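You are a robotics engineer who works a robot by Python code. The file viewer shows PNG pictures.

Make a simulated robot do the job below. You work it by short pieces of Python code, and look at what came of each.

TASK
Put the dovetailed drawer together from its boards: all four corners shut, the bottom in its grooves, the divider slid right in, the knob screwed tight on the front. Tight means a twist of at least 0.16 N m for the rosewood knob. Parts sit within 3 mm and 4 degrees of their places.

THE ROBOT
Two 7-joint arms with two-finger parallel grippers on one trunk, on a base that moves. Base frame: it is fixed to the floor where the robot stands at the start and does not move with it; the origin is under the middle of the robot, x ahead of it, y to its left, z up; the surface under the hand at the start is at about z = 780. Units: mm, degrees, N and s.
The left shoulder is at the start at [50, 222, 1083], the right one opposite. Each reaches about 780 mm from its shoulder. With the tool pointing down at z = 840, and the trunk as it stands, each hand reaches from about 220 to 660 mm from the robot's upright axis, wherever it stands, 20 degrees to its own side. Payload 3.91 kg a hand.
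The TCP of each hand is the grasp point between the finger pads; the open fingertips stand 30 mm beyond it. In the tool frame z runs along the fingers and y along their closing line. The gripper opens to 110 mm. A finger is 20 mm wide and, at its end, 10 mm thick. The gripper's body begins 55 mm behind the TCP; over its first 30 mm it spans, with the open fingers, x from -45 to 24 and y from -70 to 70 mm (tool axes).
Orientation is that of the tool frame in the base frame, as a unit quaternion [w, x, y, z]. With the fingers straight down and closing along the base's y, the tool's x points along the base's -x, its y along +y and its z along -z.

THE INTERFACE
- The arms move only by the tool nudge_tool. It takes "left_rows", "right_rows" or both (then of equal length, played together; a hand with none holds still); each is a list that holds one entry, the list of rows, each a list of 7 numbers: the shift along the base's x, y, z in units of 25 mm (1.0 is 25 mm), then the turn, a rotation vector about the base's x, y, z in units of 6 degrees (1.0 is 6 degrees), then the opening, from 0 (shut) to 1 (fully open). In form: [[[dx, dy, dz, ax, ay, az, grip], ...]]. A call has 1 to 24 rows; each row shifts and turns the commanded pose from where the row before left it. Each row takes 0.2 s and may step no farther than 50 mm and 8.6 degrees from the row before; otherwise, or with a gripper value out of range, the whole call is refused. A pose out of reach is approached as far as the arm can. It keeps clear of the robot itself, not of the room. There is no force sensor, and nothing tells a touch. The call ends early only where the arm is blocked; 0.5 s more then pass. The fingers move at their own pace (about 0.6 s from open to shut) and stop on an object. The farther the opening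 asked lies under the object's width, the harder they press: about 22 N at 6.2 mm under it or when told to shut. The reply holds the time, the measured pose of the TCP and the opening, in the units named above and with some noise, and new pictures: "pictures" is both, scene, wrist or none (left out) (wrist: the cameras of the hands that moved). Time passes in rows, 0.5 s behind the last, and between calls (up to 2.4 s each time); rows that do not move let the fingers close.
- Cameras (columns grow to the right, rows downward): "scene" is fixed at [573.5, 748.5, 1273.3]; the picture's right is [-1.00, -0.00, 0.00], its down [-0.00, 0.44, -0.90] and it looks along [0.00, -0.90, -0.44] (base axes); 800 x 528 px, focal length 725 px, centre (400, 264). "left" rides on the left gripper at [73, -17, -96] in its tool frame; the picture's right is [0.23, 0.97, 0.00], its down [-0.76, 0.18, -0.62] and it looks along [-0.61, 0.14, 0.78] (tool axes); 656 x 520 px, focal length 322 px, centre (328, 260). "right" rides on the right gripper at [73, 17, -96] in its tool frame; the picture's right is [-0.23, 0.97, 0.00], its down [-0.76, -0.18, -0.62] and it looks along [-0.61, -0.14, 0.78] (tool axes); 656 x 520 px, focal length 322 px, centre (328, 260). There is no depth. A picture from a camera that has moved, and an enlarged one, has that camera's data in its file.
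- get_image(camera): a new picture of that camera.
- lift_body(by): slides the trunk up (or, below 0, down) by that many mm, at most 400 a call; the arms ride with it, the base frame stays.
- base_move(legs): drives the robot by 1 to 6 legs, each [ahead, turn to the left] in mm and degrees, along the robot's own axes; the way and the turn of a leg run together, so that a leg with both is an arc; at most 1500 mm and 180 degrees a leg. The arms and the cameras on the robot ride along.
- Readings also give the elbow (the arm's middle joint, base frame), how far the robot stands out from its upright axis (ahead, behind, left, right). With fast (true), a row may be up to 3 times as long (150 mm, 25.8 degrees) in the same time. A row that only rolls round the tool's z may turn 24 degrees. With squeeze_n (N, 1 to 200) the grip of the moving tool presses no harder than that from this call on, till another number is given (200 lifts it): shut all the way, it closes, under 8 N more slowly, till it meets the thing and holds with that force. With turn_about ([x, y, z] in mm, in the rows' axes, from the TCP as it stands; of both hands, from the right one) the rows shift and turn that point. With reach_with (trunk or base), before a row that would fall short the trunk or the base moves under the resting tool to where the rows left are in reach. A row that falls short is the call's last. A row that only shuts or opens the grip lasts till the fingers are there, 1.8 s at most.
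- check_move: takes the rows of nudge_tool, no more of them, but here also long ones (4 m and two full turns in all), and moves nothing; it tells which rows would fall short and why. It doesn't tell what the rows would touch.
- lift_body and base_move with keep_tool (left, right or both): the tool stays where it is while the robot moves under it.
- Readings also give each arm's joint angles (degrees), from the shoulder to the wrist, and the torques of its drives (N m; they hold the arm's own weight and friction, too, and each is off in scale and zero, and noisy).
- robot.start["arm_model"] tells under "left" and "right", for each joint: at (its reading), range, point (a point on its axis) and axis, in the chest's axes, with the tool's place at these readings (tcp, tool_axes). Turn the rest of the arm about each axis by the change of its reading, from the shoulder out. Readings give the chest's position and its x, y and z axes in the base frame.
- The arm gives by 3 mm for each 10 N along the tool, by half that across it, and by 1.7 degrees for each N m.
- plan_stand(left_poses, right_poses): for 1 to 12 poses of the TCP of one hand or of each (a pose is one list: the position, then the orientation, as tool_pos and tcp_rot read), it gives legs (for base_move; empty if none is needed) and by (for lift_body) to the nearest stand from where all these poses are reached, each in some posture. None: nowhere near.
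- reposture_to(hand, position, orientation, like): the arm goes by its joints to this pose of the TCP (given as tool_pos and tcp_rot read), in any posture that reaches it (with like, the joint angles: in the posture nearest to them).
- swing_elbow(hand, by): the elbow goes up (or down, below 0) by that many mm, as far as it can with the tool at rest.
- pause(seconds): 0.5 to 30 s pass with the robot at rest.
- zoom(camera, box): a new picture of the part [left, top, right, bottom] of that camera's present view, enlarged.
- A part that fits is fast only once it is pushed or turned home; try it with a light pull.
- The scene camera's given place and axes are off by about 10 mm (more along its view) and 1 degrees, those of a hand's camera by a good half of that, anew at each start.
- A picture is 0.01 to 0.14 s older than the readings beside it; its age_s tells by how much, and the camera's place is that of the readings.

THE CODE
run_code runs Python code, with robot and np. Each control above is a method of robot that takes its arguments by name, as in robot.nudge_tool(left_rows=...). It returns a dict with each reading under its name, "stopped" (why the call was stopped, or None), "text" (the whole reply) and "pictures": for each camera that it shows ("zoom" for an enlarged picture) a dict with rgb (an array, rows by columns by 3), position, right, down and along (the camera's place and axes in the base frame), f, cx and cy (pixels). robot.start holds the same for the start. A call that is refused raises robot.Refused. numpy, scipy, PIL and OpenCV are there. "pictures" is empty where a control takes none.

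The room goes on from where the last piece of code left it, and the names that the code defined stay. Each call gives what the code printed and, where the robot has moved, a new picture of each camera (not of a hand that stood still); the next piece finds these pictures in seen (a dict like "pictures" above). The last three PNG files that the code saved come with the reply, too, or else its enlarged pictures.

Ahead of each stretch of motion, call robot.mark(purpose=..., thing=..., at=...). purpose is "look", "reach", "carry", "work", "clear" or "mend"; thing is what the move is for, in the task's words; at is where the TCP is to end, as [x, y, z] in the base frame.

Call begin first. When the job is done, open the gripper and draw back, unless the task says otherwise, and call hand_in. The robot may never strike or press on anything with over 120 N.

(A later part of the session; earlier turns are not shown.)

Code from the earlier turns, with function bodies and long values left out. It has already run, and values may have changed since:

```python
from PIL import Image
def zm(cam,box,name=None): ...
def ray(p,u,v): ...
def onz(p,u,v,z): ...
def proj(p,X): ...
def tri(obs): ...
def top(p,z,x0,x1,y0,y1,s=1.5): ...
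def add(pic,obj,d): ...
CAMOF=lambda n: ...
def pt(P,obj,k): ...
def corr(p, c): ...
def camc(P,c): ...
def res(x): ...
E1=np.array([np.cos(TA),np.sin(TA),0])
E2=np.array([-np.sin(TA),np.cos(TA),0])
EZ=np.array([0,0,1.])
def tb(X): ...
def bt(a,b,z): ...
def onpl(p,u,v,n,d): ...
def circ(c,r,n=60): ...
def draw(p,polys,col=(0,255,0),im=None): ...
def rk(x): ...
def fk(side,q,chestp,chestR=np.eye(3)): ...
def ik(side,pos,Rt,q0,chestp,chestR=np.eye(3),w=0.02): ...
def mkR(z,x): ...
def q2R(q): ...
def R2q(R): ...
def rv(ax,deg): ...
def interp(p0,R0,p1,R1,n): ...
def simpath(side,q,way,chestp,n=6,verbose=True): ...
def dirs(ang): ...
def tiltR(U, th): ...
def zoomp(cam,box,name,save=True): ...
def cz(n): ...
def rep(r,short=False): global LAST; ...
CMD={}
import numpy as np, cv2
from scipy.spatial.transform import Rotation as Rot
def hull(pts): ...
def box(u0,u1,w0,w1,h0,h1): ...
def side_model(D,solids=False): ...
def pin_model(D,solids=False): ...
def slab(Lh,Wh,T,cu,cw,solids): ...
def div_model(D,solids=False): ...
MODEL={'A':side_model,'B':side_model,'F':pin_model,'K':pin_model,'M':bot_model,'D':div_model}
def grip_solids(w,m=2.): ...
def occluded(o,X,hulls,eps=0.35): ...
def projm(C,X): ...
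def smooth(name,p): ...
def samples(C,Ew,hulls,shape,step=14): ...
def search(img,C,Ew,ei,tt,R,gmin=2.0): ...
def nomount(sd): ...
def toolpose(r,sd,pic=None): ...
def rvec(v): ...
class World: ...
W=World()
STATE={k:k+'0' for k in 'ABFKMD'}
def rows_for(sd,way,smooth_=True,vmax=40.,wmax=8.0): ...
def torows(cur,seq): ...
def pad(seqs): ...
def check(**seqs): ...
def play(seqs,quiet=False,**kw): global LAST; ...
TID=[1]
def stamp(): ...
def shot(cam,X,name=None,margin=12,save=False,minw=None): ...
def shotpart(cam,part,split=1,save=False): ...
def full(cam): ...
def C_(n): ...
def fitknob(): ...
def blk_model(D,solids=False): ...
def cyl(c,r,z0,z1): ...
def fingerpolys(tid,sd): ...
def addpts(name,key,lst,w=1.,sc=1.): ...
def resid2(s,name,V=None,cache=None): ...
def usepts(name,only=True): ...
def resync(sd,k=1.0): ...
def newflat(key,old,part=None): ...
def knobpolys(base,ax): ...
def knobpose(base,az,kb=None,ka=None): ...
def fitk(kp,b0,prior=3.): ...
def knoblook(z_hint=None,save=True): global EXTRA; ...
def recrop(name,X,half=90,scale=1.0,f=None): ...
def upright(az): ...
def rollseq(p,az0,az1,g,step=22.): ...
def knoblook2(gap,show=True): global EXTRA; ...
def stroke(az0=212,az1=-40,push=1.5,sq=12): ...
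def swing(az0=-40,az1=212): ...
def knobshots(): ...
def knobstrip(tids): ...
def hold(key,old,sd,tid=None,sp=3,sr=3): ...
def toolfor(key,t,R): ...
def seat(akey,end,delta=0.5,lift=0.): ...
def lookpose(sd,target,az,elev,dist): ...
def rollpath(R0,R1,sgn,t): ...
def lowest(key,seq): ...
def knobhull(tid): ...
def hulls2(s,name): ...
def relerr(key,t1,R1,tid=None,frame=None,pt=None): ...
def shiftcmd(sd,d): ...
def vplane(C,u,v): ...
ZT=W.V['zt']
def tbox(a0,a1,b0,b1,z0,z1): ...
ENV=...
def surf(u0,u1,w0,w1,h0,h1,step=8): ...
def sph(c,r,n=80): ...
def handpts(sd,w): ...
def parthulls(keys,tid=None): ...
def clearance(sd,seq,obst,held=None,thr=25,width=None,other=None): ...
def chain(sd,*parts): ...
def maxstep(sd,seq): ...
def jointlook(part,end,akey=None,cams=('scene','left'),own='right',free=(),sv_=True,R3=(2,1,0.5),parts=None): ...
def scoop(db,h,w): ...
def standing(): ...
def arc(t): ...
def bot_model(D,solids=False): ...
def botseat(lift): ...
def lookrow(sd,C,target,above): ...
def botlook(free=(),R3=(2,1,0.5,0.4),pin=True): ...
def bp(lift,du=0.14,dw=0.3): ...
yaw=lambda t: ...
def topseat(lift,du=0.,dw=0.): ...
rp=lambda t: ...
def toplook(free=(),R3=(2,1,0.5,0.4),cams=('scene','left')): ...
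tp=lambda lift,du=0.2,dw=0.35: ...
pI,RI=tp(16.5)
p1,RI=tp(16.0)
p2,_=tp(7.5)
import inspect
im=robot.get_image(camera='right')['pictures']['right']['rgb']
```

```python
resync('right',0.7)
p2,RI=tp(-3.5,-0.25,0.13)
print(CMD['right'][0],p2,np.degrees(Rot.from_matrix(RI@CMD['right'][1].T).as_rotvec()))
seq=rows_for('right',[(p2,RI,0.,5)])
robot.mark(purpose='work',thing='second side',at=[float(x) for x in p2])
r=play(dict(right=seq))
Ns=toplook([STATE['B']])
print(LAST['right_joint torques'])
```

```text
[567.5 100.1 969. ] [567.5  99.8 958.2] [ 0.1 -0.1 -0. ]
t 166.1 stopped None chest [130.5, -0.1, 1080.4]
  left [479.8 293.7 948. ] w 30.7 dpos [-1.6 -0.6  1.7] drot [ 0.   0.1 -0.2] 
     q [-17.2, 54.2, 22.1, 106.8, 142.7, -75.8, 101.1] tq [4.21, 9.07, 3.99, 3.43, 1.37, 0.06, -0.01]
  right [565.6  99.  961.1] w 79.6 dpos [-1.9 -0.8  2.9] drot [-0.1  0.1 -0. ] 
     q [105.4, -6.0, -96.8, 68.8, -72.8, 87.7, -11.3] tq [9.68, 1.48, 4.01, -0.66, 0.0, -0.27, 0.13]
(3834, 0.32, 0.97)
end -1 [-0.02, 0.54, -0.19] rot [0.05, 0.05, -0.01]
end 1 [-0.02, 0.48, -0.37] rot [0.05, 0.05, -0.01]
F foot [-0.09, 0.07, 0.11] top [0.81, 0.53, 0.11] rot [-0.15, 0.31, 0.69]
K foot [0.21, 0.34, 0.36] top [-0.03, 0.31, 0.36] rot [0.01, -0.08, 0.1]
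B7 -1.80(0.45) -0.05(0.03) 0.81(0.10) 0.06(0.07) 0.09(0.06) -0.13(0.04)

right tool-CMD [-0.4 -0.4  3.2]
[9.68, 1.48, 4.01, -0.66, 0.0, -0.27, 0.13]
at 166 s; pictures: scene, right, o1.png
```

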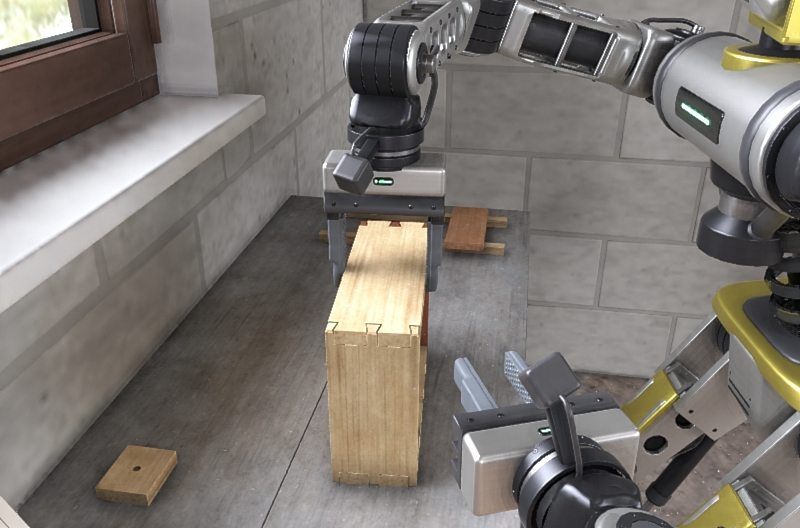

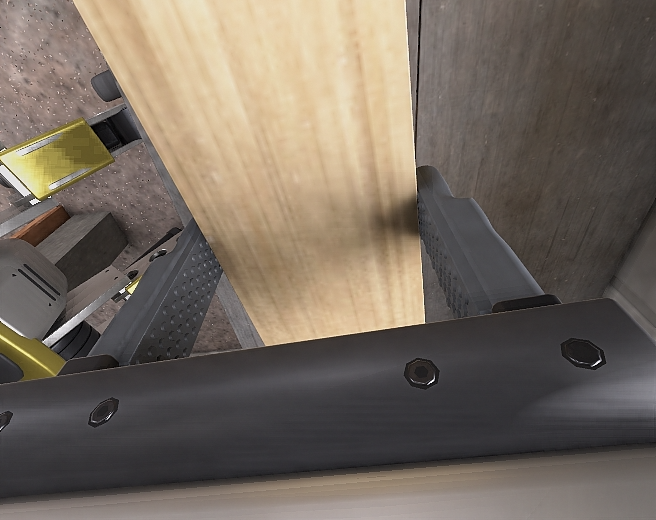

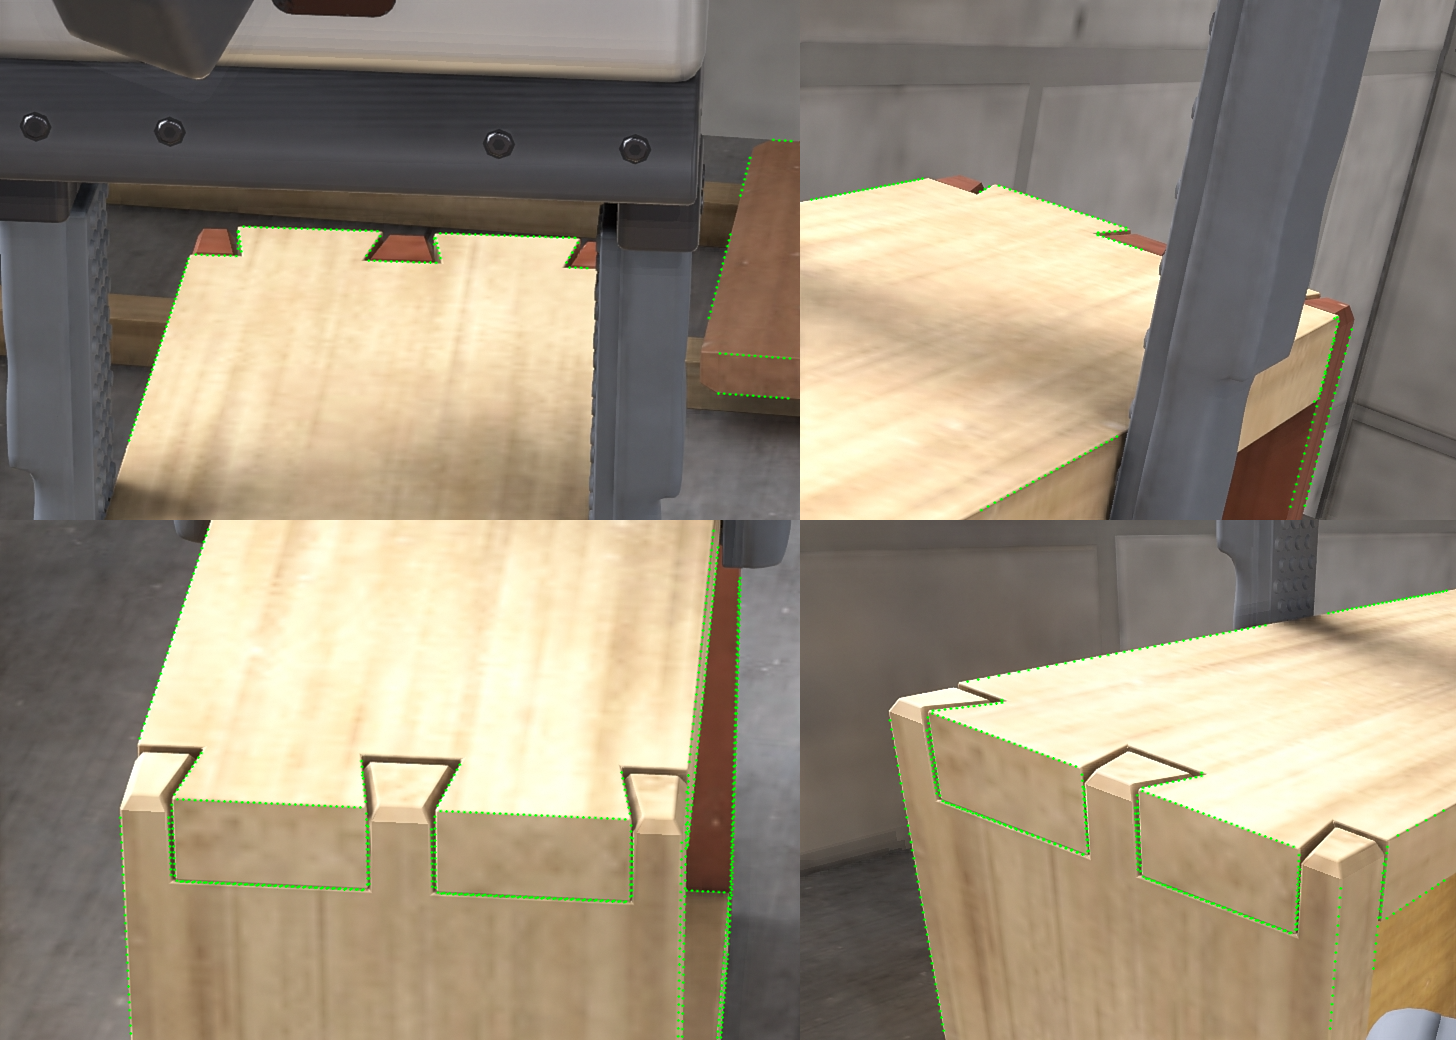

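```python
print(list(ENV.keys()))
from scipy.spatial import HalfspaceIntersection
from scipy.optimize import linprog
def hverts(h):
    A=h[:,:3];b=-h[:,3];n=np.linalg.norm(A,axis=1)
    r=linprog([0,0,0,-1],A_ub=np.c_[A,n],b_ub=b,bounds=[(None,None)]*3+[(0,None)])
    return HalfspaceIntersection(h,r.x[:3]).intersections
for k,h in ENV.items():
    X=np.array([tb(x) for x in hverts(h)]);print(k,X.min(0),X.max(0))
t,R=W.get('D0');print(tb(t),np.round(R,3).T)
print(W.V)
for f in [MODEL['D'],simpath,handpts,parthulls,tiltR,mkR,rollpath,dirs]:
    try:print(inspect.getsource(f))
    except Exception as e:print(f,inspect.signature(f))
z=robot.zoom(camera='scene',box=[420,185,540,265]);Image.fromarray(z['pictures']['zoom']['rgb']).save('o1.png')
```

```text
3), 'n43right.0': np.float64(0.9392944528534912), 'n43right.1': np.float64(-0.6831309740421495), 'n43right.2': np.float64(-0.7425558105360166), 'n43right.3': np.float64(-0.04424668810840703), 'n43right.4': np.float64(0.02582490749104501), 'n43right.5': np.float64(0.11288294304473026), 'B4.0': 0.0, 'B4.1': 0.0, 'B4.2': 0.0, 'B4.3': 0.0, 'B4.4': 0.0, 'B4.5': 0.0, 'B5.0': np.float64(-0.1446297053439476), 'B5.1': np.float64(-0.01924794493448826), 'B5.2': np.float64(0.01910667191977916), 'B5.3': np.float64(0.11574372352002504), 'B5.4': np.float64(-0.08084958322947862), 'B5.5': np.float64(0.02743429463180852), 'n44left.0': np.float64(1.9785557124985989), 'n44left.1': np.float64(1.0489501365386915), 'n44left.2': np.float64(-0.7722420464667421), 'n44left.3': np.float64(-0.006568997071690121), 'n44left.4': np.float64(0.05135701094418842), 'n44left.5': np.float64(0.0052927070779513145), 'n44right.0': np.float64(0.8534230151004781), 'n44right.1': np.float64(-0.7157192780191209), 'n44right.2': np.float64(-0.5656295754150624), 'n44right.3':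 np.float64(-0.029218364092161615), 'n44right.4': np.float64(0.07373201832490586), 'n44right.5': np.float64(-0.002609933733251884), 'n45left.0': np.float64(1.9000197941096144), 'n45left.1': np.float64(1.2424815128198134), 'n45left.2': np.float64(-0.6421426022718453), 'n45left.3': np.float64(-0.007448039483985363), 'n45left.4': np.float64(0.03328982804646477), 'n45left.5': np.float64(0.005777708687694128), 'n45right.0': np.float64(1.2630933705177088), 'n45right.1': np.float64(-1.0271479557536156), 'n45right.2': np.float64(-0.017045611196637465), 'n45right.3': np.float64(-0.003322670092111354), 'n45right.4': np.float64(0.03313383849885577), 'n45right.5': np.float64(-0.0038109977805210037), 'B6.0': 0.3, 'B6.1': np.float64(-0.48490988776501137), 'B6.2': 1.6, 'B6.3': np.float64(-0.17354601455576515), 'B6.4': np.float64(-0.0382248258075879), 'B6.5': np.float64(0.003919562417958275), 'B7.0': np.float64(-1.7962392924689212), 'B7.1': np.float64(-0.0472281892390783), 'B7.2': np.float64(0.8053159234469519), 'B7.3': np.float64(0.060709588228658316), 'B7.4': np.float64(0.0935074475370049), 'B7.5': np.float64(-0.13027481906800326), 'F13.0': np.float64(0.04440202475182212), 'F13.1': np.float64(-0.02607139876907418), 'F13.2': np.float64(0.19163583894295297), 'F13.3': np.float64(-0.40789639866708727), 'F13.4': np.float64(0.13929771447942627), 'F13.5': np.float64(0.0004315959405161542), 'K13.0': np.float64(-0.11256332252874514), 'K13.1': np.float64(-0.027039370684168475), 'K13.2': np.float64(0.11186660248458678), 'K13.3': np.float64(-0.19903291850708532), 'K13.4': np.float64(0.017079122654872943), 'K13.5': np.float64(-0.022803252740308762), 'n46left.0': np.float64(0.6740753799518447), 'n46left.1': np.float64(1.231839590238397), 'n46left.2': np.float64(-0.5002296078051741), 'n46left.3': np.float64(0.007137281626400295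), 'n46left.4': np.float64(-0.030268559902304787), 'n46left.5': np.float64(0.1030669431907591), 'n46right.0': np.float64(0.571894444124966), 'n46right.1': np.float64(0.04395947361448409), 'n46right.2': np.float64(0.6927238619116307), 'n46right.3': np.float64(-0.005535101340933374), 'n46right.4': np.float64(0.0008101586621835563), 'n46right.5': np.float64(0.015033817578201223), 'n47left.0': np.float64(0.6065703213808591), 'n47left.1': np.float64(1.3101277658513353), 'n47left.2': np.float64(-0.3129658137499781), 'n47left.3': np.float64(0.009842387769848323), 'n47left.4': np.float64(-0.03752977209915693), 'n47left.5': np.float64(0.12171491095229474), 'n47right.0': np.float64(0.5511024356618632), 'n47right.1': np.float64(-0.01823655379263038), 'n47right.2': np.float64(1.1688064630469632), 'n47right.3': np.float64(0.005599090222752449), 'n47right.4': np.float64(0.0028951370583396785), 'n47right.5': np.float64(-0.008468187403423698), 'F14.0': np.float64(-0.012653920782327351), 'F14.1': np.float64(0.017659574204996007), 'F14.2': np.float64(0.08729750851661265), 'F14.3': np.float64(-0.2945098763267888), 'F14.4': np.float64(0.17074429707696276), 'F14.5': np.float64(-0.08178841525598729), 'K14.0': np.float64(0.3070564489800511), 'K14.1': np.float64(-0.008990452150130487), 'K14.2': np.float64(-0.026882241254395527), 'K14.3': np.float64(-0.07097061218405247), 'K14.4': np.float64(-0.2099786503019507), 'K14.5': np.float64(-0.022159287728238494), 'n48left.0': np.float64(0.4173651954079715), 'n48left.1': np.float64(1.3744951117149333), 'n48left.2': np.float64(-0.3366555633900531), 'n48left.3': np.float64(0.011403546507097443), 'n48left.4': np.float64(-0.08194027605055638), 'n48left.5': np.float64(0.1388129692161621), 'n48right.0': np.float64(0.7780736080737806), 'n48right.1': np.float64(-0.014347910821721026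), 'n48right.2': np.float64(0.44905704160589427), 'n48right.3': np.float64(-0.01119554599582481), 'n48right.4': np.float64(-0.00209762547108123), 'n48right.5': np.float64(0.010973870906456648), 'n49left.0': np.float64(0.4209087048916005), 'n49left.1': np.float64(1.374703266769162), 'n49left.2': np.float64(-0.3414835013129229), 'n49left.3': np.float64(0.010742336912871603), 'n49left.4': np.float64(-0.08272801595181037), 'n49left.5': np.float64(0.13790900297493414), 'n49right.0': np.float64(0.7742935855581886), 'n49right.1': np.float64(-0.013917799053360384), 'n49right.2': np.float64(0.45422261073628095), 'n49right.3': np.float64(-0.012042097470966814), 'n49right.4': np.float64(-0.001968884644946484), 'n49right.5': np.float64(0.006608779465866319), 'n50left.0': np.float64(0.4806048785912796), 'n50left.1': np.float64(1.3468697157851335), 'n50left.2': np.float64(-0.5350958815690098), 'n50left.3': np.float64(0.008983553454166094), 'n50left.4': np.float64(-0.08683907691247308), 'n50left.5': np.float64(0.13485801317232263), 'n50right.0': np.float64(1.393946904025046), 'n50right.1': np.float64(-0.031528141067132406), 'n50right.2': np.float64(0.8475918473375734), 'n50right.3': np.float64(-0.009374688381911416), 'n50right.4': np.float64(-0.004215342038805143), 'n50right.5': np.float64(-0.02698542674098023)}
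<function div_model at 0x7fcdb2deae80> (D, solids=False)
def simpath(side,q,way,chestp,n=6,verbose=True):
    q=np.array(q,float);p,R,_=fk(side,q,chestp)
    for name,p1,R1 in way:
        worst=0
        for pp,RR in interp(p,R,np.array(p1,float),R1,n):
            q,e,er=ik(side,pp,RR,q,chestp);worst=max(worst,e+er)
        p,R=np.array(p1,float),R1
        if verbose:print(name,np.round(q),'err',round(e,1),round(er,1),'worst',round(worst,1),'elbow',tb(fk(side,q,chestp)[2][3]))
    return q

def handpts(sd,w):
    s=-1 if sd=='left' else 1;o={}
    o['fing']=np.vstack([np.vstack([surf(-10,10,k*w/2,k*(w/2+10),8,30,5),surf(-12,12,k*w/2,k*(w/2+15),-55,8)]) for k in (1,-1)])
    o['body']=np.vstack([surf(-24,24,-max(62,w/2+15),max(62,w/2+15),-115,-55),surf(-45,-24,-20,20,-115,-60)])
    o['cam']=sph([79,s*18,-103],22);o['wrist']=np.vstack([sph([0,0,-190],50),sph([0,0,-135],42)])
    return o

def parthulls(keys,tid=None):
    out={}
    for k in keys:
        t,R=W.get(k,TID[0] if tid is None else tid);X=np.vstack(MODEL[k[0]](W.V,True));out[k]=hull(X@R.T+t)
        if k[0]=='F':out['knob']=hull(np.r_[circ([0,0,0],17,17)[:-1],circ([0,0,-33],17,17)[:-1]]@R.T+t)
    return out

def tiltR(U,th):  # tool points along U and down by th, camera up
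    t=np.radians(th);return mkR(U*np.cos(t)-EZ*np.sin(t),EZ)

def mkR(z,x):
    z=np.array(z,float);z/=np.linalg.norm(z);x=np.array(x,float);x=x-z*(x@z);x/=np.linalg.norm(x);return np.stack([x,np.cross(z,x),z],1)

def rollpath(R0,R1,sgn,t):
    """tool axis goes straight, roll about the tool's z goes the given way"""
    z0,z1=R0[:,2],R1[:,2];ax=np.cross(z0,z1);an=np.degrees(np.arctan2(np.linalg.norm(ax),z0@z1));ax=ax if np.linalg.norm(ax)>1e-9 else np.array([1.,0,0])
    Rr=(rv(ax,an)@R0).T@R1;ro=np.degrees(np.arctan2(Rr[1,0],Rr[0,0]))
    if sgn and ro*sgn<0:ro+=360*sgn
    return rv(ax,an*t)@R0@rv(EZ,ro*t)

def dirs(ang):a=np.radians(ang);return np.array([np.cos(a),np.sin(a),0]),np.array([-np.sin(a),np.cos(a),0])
at 166 s; pictures: o1.png
```

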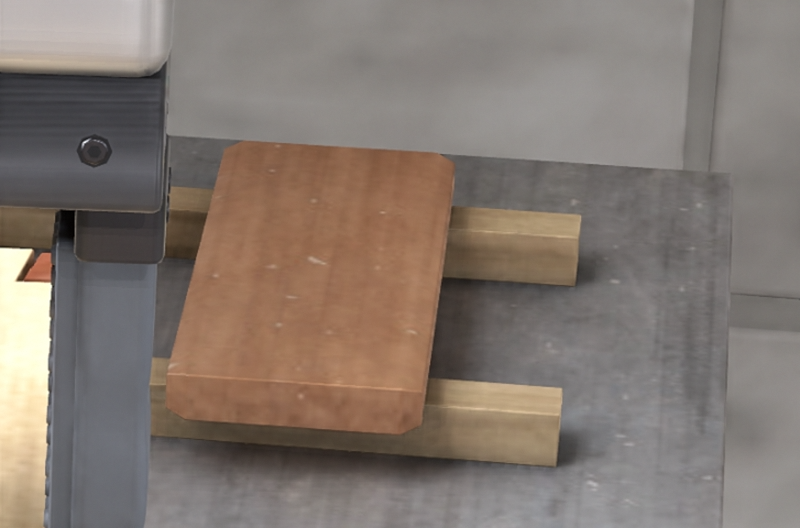

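```python
for k,h in ENV.items():
    X=np.array([tb(x) for x in hverts(h)]);print(k,X.min(0),X.max(0))
t,R=W.get('D0');print(tb(t),np.round(R,3).T.tolist())
print({k:round(float(v),2) for k,v in W.V.items() if '.' not in k})
print(MODEL['D'](W.V,True))
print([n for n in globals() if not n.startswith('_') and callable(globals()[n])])
print([n for n in dir(W) if not n.startswith('_')])
```

```text
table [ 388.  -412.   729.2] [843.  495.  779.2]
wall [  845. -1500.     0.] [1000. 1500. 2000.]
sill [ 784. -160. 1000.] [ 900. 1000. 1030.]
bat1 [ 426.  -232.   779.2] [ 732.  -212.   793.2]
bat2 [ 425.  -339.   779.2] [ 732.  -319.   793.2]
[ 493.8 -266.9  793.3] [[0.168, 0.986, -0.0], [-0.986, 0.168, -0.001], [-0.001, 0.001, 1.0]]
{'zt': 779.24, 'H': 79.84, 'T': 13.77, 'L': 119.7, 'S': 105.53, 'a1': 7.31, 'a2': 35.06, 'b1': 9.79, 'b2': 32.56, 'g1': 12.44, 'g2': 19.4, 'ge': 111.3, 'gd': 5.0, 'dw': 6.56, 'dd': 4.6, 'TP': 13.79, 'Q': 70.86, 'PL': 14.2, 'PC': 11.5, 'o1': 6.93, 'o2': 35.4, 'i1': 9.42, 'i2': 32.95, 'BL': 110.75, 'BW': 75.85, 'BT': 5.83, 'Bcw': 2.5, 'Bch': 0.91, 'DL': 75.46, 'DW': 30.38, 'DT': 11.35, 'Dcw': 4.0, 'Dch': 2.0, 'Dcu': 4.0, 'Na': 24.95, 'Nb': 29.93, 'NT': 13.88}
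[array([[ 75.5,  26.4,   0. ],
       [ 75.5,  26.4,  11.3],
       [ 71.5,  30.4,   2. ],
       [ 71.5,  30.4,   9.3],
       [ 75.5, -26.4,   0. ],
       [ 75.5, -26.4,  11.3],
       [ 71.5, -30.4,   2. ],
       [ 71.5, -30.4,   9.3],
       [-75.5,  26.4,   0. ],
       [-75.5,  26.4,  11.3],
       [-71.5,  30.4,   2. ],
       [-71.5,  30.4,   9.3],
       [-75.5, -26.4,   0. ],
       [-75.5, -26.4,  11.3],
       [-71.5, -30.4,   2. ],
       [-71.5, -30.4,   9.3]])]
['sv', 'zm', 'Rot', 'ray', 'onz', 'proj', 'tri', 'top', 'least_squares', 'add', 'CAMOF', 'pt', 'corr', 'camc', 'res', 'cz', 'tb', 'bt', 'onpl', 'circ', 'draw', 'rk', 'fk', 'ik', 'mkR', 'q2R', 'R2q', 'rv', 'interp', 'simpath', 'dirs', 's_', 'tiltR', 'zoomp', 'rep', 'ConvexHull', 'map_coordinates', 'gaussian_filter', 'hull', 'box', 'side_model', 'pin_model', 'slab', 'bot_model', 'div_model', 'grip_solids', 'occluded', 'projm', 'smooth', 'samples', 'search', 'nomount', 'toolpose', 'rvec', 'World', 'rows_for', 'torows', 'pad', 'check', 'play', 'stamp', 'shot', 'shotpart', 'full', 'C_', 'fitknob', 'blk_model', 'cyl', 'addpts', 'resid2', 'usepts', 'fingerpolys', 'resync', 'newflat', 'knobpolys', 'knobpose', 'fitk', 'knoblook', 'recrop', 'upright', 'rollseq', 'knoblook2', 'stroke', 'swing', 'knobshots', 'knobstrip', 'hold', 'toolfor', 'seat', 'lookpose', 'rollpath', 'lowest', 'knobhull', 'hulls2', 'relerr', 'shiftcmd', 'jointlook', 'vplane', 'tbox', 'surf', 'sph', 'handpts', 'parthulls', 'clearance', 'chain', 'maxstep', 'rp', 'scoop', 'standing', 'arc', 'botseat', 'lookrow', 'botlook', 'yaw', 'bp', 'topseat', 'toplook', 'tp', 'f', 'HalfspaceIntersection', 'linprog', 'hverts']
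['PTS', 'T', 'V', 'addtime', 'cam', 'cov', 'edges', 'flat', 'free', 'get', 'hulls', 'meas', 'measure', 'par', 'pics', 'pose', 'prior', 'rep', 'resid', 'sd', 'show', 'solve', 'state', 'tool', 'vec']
at 166 s; pictures: none, as the robot has not moved
```

```python
tA,RA=W.get(STATE['A']);AU,AW,AH=RA.T;V=W.V
print(tb(tA),AU,AW)
def divseat(out=0.,du=0.,dh=0.):
    """divider pose: u along up, w along -AW(in), h thickness; 'out' = how far it still stands out"""
    V=W.V;tA,RA=W.get(STATE['A']);u,w,h=RA.T
    wc=-V['H']/2+V['g2']+V['DW']+out
    c=tA+h*(V['T']+V['Q']+0.15+dh)+w*wc+u*du
    R=np.stack([h,w,np.cross(h,w)],1)
    return c-R[:,2]*V['DT']/2,R,c
print('side solids w range',[ (np.round(s.min(0),1).tolist(),np.round(s.max(0),1).tolist()) for s in MODEL['A'](V,True)])
tM,RM=W.get(STATE['M']);XM=(np.vstack(MODEL['M'](V,True))@RM.T+tM-tA)@RA;print('bottom in A',XM.min(0),XM.max(0))
c0=divseat(0)[2];print(c0,tb(c0))
am=robot.start['arm_model']['left'];print([j['range'] for j in am['joints']] if 'joints' in am else am.keys())
qL=LAST['left_joint angles'];ch=np.array(LAST['chest position'])
for back in (0,60,130):
  for tilt in (0,20):
    RI=tiltR(-AW,tilt);pin=c0+AW*(V['DW']+5)
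    print('back',back,'tilt',tilt)
    simpath('left',qL,[('pre',pin+AW*110+EZ*40,RI),('start',pin+AW*70,RI),('end',pin,RI)],ch-[back,0,0])
```

```text
[541.  199.9 779.2] [0.1 1.  0. ] [-1.   0.1  0. ]
side solids w range [([-105.5, -39.9, 0.0], [105.5, 39.9, 8.8]), ([-105.5, -39.9, 8.8], [105.5, -27.5, 13.8]), ([6.6, -20.5, 8.8], [105.5, 39.9, 13.8]), ([-105.5, -20.5, 8.8], [-6.6, 39.9, 13.8]), ([105.5, -32.6, 0.0], [119.7, -4.9, 13.8]), ([105.5, 4.9, 0.0], [119.7, 32.6, 13.8]), ([-119.7, -32.6, 0.0], [-105.5, -4.9, 13.8]), ([-119.7, 4.9, 0.0], [-105.5, 32.6, 13.8])]
bottom in A [-111.5  -27.2    7.4] [110.2 -21.1 159.4]
[558.2 100.8 864. ] [531.2 199.  864. ]
dict_keys(['at', 'range', 'point', 'axis', 'slides', 'tcp', 'tool_axes'])
back 0 tilt 0
pre [-61. -15. -23. 144. 125.  -7.  27.] err 7.2 2.6 worst 24.6 elbow [-83.8 122.7 927.4]
start [-47.  -9. -20. 137. 132.   3.  27.] err 0.0 0.0 worst 5.1 elbow [-51.4 159.9 868.5]
end [-28.  -5. -21. 130. 138.  16.  27.] err 0.0 0.0 worst 0.0 elbow [ 23.5 194.5 810.7]
back 0 tilt 20
pre [-63. -23. -35. 144. 124.  11.  13.] err 32.3 11.1 worst 59.6 elbow [-67.6  84.5 942.2]
start [-44. -15. -26. 144. 152.  32.  -2.] err 9.9 2.7 worst 39.0 elbow [-30.6 134.5 863.4]
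end [-24. -15. -21. 138. 159.  48.  -4.] err 0.0 0.0 worst 8.0 elbow [ 55.9 149.9 811.9]
back 60 tilt 0
pre [-46. -23. -18. 143.  28. -16. 124.] err 0.0 0.0 worst 11.2 elbow [-78.8  87.4 878.3]
start [-36. -22. -13. 132.  30. -13. 125.] err 0.0 0.0 worst 0.0 elbow [-42.5 102.1 845.4]
end [-19. -23.  -9. 122.  13. -17. 143.] err 0.0 0.0 worst 0.0 elbow [ 30.3 110.3 816.2]
back 60 tilt 20
pre [-38. -23. -28. 144. -30. -37. 172.] err 22.5 5.6 worst 44.7 elbow [-48.1  90.  856. ]
start [-27. -17. -20. 140. -18. -46. 172.] err 0.0 0.0 worst 21.6 elbow [-15.2 127.5 820.6]
end [-11. -20. -14. 129. -16. -50. 171.] err 0.0 0.0 worst 0.0 elbow [ 62.9 130.1 803.6]
back 130 tilt 0
pre [  0.  29. -44. 134. 129.  54.  63.] err 0.0 0.0 worst 0.0 elbow [  1.3 359.9 813.2]
start [  3.  26. -43. 122. 126.  48.  70.] err 0.0 0.0 worst 0.0 elbow [ 17.3 350.8 808.9]
end [ 14.  22. -42. 110. 132.  44.  69.] err 0.0 0.0 worst 0.0 elbow [ 73.3 339.9 811.4]
back 130 tilt 20
pre [-14. -18. -18. 141. -18. -59. 172.] err 0.0 0.0 worst 6.5 elbow [-23.  121.1 803.7]
start [-11. -18. -13. 129. -15. -51. 172.] err 0.0 0.0 worst 0.0 elbow [ -5.6 125.3 800.6]
end [  3. -20.  -8. 115. -14. -50. 172.] err 0.0 0.0 worst 0.0 elbow [ 62.9 131.1 803.1]
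at 166 s; pictures: none, as the robot has not moved
```

```python
tid=TID[0]
W.free('B8',*W.get('B7',tid));STATE['B']='B8'
tD,RD=W.get('D0');DU=RD[:,0]*[1,1,0];DU/=np.linalg.norm(DU)
cD=tD+RD[:,2]*6
OFF=30.
pG=cD-DU*OFF;pG[2]=ZT+8+30
RG=mkR(-EZ,DU)
p0,R0=W.tool(tid,'right');pc,Rc,_=CMD['right']
pe=pc+EZ*3.0
seqR=chain('right',[(pe,Rc,0.),(pe,Rc,86.),(pe,Rc,100.),(pe+EZ*4,Rc,102.)],
   ('w',[(pe+EZ*50,Rc,102.,3),(pe+EZ*62-AU*90,Rc,100.,3),(bt(520,-60,1000),rollpath(Rc,RG,0,.5),96.,5),(pG+EZ*75,RG,92.,7),(pG,RG,90.,4)]))
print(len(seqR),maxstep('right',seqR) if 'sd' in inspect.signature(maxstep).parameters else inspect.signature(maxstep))
OB=dict(ENV);OB.update(parthulls([STATE[k] for k in 'ABFKMD']))
clearance('right',seqR[6:],OB,thr=30)
for s in seqR:print(np.round(tb(s[0])),round(s[2]))
ch=np.array(LAST['chest position']);qR=simpath('right',LAST['right_joint angles'],[('up',pe+EZ*60,Rc),('over',pG+EZ*75,RG),('grasp',pG,RG),('lift',pG+EZ*70,RG)],ch)
chb=ch-[135,0,0]
for (a,b,z,yw) in [(430,130,890,-25),(430,100,890,-25),(420,190,880,0),(440,40,900,-25)]:
    U=rv(EZ,yw)@E1;N=np.cross(EZ,U);c=bt(a,b,z)
    RH=mkR(N,EZ);pH=c-EZ*OFF-N*18;RL=tiltR(U,0);pL=c-U*35+EZ*12
    print((a,b,z,yw))
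    simpath('right',qR,[('mid',(pG+EZ*70-[135,0,0]+pH)/2,rollpath(RG,RH,0,.6)),('H',pH,RH)],chb)
    RI=tiltR(-AW,0);pin=c0+AW*(V['DW']+5)+EZ*12
    simpath('left',LAST['left_joint angles'],[('wait',pL-U*45,RL),('H',pL,RL),('start',pin+AW*75,RI),('end',pin,RI)],chb)
```

```text
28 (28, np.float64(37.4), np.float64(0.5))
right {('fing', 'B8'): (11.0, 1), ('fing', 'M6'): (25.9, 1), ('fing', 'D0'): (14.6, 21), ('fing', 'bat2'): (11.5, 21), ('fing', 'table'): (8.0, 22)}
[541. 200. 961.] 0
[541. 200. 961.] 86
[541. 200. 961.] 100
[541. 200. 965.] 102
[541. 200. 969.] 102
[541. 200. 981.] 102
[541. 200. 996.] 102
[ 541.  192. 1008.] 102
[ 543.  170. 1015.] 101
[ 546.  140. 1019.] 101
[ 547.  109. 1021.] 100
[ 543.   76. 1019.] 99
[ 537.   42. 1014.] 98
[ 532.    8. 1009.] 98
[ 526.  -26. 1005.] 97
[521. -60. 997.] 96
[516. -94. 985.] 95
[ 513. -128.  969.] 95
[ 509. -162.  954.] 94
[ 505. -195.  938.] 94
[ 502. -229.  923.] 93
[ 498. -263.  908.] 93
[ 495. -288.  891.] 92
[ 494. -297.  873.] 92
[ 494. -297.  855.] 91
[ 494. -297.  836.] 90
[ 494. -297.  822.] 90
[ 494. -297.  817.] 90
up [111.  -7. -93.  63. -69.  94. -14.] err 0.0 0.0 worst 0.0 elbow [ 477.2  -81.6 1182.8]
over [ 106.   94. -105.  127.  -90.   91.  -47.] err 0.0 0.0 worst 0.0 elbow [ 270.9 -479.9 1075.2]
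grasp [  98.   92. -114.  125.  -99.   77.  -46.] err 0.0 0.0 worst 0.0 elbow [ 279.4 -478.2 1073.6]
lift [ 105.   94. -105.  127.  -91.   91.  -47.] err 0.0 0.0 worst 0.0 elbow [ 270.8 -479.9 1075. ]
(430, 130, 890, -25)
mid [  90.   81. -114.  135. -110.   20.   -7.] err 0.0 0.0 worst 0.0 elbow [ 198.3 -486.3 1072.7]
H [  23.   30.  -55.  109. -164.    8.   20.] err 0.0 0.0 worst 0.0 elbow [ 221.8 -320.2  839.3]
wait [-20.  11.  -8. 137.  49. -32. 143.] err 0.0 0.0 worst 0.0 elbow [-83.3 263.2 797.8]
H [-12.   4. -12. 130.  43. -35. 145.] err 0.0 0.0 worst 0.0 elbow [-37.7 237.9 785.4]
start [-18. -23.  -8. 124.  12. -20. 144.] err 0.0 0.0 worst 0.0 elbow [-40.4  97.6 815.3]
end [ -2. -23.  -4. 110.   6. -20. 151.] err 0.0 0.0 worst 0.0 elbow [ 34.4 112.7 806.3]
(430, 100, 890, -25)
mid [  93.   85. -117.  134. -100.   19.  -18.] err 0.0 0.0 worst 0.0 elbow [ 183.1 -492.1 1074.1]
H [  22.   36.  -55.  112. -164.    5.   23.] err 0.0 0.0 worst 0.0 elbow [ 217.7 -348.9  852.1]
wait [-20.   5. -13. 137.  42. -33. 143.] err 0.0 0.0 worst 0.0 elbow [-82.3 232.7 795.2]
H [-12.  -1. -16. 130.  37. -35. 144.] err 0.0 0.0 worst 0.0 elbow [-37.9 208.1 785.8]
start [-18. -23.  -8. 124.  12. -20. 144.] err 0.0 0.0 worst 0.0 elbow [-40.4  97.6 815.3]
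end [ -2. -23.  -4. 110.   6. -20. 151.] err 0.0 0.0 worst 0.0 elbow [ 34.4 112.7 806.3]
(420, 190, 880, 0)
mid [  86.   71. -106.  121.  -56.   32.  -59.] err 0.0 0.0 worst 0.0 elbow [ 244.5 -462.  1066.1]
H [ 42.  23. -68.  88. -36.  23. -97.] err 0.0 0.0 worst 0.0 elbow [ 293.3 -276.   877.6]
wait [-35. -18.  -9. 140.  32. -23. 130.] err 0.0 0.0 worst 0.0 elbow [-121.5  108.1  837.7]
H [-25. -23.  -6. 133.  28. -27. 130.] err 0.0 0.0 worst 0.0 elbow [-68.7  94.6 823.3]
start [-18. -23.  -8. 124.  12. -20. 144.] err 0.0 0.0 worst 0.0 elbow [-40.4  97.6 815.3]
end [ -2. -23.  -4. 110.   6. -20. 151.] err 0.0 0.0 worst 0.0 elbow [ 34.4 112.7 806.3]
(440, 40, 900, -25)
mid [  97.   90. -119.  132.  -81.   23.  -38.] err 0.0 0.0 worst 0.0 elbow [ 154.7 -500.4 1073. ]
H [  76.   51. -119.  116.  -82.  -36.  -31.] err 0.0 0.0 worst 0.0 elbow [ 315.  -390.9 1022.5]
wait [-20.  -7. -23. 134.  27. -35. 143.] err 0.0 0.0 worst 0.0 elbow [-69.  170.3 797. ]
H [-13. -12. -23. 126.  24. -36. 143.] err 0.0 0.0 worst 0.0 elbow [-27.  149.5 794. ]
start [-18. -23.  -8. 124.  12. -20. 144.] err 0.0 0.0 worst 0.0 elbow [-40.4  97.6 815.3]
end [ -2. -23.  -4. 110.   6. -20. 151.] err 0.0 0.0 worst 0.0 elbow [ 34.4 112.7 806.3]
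at 166 s; pictures: none, as the robot has not moved
```

```python
r=check(right=seqR[4:]);print(r['text'][:200])
robot.mark(purpose='clear',thing='second side',at=[float(x) for x in pe+EZ*4])
r=play(dict(right=seqR[:4]),quiet=True);print(r['right_grip_width'],r['stopped'])
if r['stopped'] is None and r['right_grip_width']>92:
    robot.mark(purpose='reach',thing='divider',at=[float(x) for x in pG])
    r=play(dict(right=seqR[4:]))
    tid=stamp()
    W.flat('D1',*W.vec('D0',3),W.pose['D0'][1]) if False else None
    print(W.pose['D0'])
    Ns=shotpart('scene','D',2)+shotpart('right','D',2)
    print(Ns)
    fr=full('right');Image.fromarray(W.show(fr)).save('o1.png')
```

```text
24 rows: every row is in reach
every row is in reach
101.4 None
t 173.2 stopped None chest [133.1, 0.3, 1077.2]
  left [480.2 293.7 947.6] w 30.7 dpos [-1.2 -0.6  1.3] drot [-0.1  0.1 -0.3] 
     q [-17.2, 54.4, 22.3, 107.0, 142.9, -75.6, 101.5] tq [4.37, 9.54, 4.03, 3.42, 1.38, 0.05, 0.0]
  right [ 431.8 -380.1  817.1] w 90.1 dpos [-1.3  0.3 -0.1] drot [-0.1 -0.1 -0.1] 
     q [94.4, 92.9, -109.6, 125.7, -99.4, 77.8, -46.3] tq [4.67, 0.04, 5.16, 1.13, 0.01, -0.16, 0.07]
('free', array([ 432.8, -358.7,  794. ]), array([[ 0.2, -1. ,  0. ],
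       [ 1. ,  0.2,  0. ],
       [ 0. , -0. ,  1. ]]), None)
['s51_D0', 's51_D1', 'r51_D0', 'r51_D1']
at 173 s; pictures: scene, right, o1.png
```

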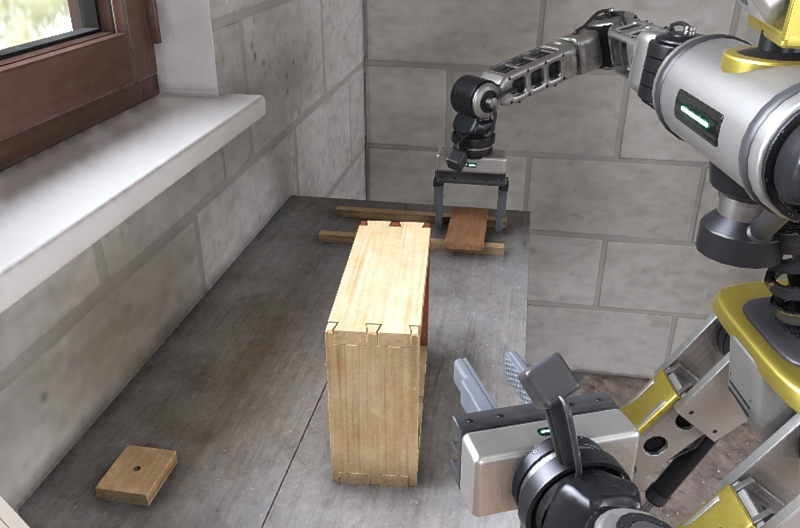

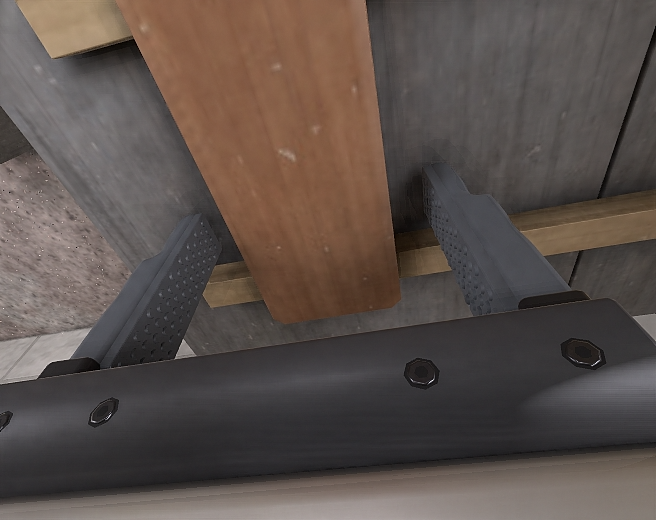

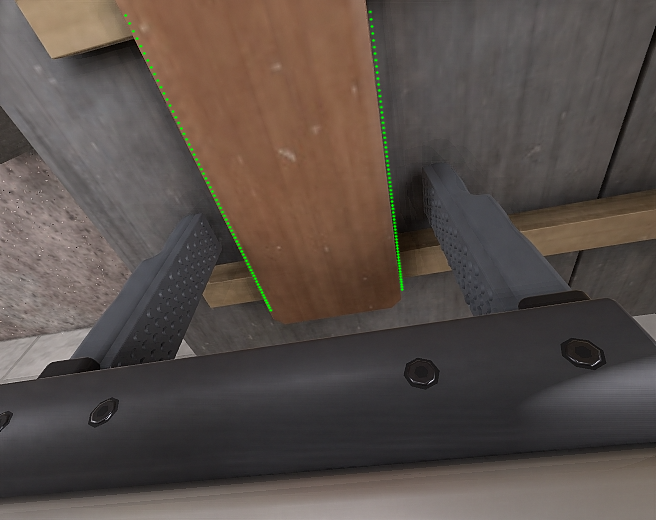

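```python
Ns=[n for n in Ns if n]
dims=['DL','DW','DT']
print({k:W.prior.get(k) for k in dims+['Dcw','Dch','Dcu']})
for Rmm in (3,1.5,0.8):
    W.measure(Ns,0,'D',Rmm=Rmm);o=W.solve(Ns,['D0',f'n{tid}right']+dims,it=1);print(o)
W.rep(['D0']+dims)
t,R=W.get('D0');p,Rt=W.tool(tid,'right');print('centre in tool',Rt.T@(t+R[:,2]*W.V['DT']/2-p),np.round(Rt.T@R,3).T.tolist(),tb(t))
Image.fromarray(np.vstack([np.hstack([np.pad(W.show(n),((0,8),(0,0),(0,0)))[:520] for n in Ns[i::2]]) for i in (0,1)])).save('o1.png')
```

```text
{'DL': (np.float64(75.57704273968167), 3), 'DW': (np.float64(30.432909970881322), 3), 'DT': (12.7, 1), 'Dcw': (4.0, 1), 'Dch': (2.0, 1), 'Dcu': (4.0, 1)}
(338, 0.11, 0.99)
(344, 0.11, 0.99)
(341, 0.11, 1.0)
D0 9.30(1.54) -3.65(0.13) -0.32(0.68) -0.11(0.28) 0.05(0.18) 0.58(0.07)
DL 75.39(0.61); DW 30.34(0.10); DT 11.19(0.17); 
centre in tool [31.1  0.4 17.4] [[1.0, 0.0, -0.002], [0.0, -1.0, 0.001], [-0.002, -0.001, -1.0]] [ 493.7 -266.2  793.7]
at 173 s; pictures: o1.png
```

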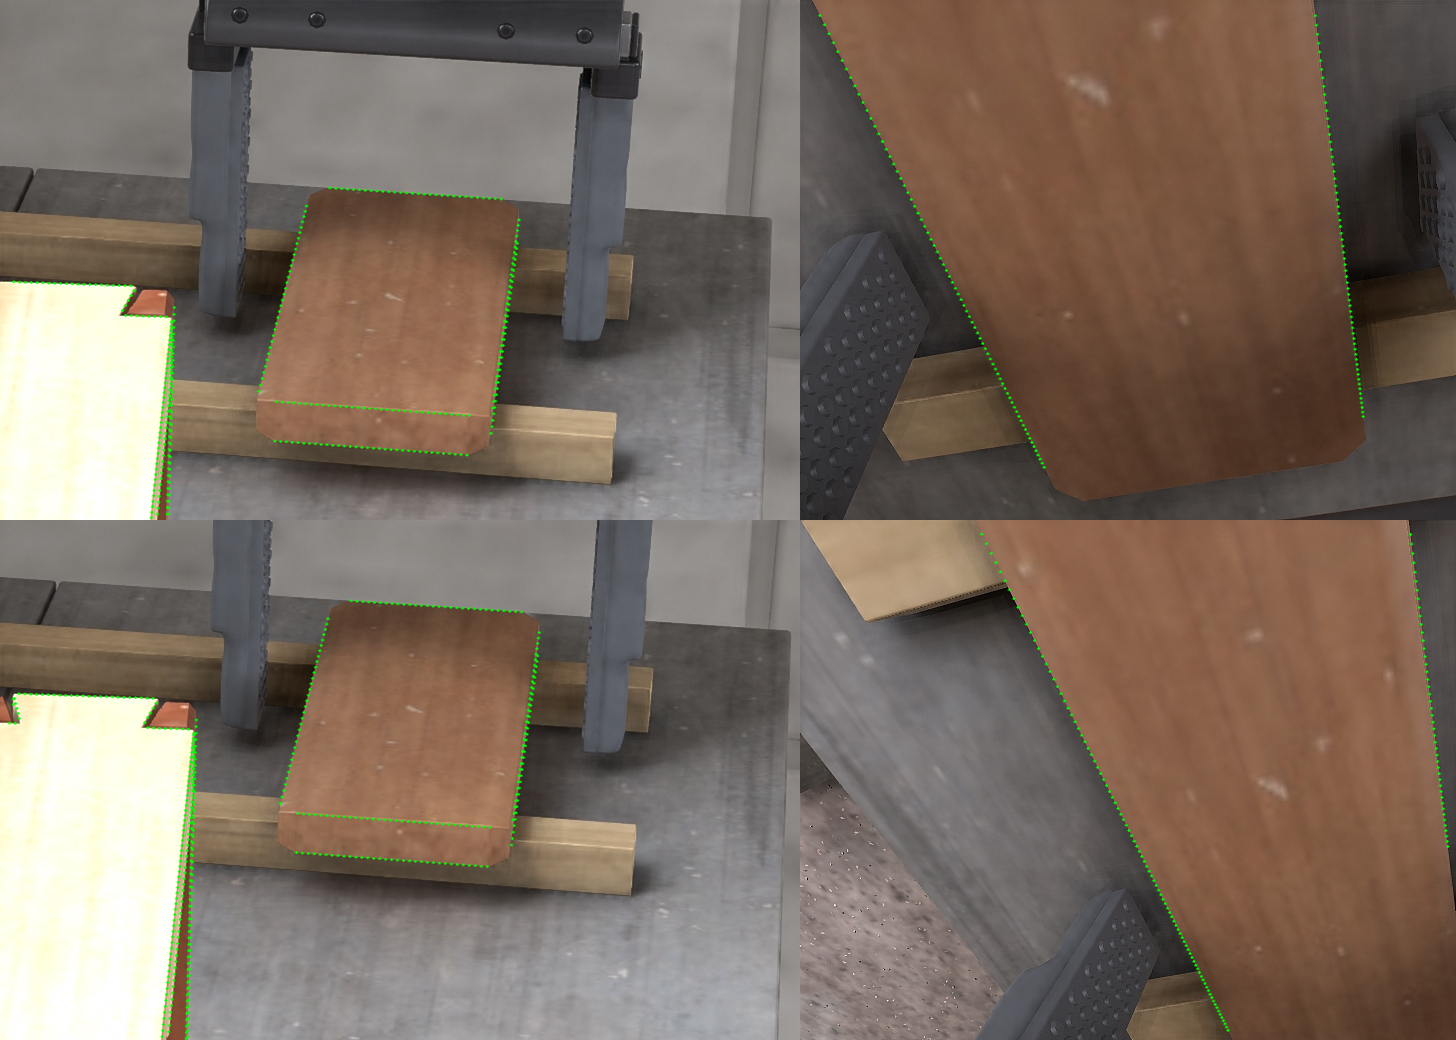

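```python
resync('right',0.6)
pc,Rc,_=CMD['right']
robot.mark(purpose='reach',thing='divider',at=[float(x) for x in pc])
r=play(dict(right=[(pc,Rc,64.),(pc,Rc,57.),(pc,Rc,0.)]),quiet=True);print(r['right_grip_width'])
if 56<r['right_grip_width']<63:
    tid=stamp();hold('D2','D0','right')
    pU=pc+EZ*85+E2*50+E1*25
    seq=rows_for('right',[(pc+EZ*35,Rc,0.,3),(pU,Rc,0.,3)])
    robot.mark(purpose='carry',thing='divider',at=[float(x) for x in pU])
    r=play(dict(right=seq))
    tid=stamp();Ns=[n for n in shotpart('scene','D',2)+shotpart('right','D',2) if n]
    for Rmm in (3,1.5,0.8):
        W.measure(Ns,0,'D',Rmm=Rmm);o=W.solve(Ns,['D2',f'n{tid}right'],it=1)
    print(o);W.rep(['D2'])
    Image.fromarray(np.vstack([np.hstack([np.pad(W.show(n),((0,8),(0,0),(0,0)))[:520] for n in Ns[i::2]]) for i in (0,1)])).save('o1.png')
```

```text
59.7
D2 in tool [31.2  1.  22.8] [[1.0, 0.001, -0.001], [0.001, -1.0, 0.0], [-0.001, -0.0, -1.0]]
t 176.5 stopped None chest [132.6, -0.4, 1081.5]
  left [480.2 293.7 947.5] w 30.7 dpos [-1.2 -0.6  1.2] drot [-0.2 -0.  -0. ] 
     q [-17.2, 54.0, 21.9, 106.6, 142.6, -75.8, 100.8] tq [4.13, 10.04, 4.1, 3.69, 1.39, 0.05, 0.03]
  right [ 464.3 -336.   901.6] w 59.7 dpos [-1.9 -0.1 -0.4] drot [-0.1 -0.  -0.1] 
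     q [100.5, 82.7, -98.8, 125.4, -88.2, 90.6, -37.6] tq [5.92, -1.59, 5.2, -0.33, -0.03, -0.21, 0.04]
(264, 0.18, 0.97)
D2 0.06(1.12) 0.90(0.05) -0.11(0.14) 0.14(0.25) 0.10(0.08) -0.02(0.07)
at 176 s; pictures: scene, right, o1.png
```

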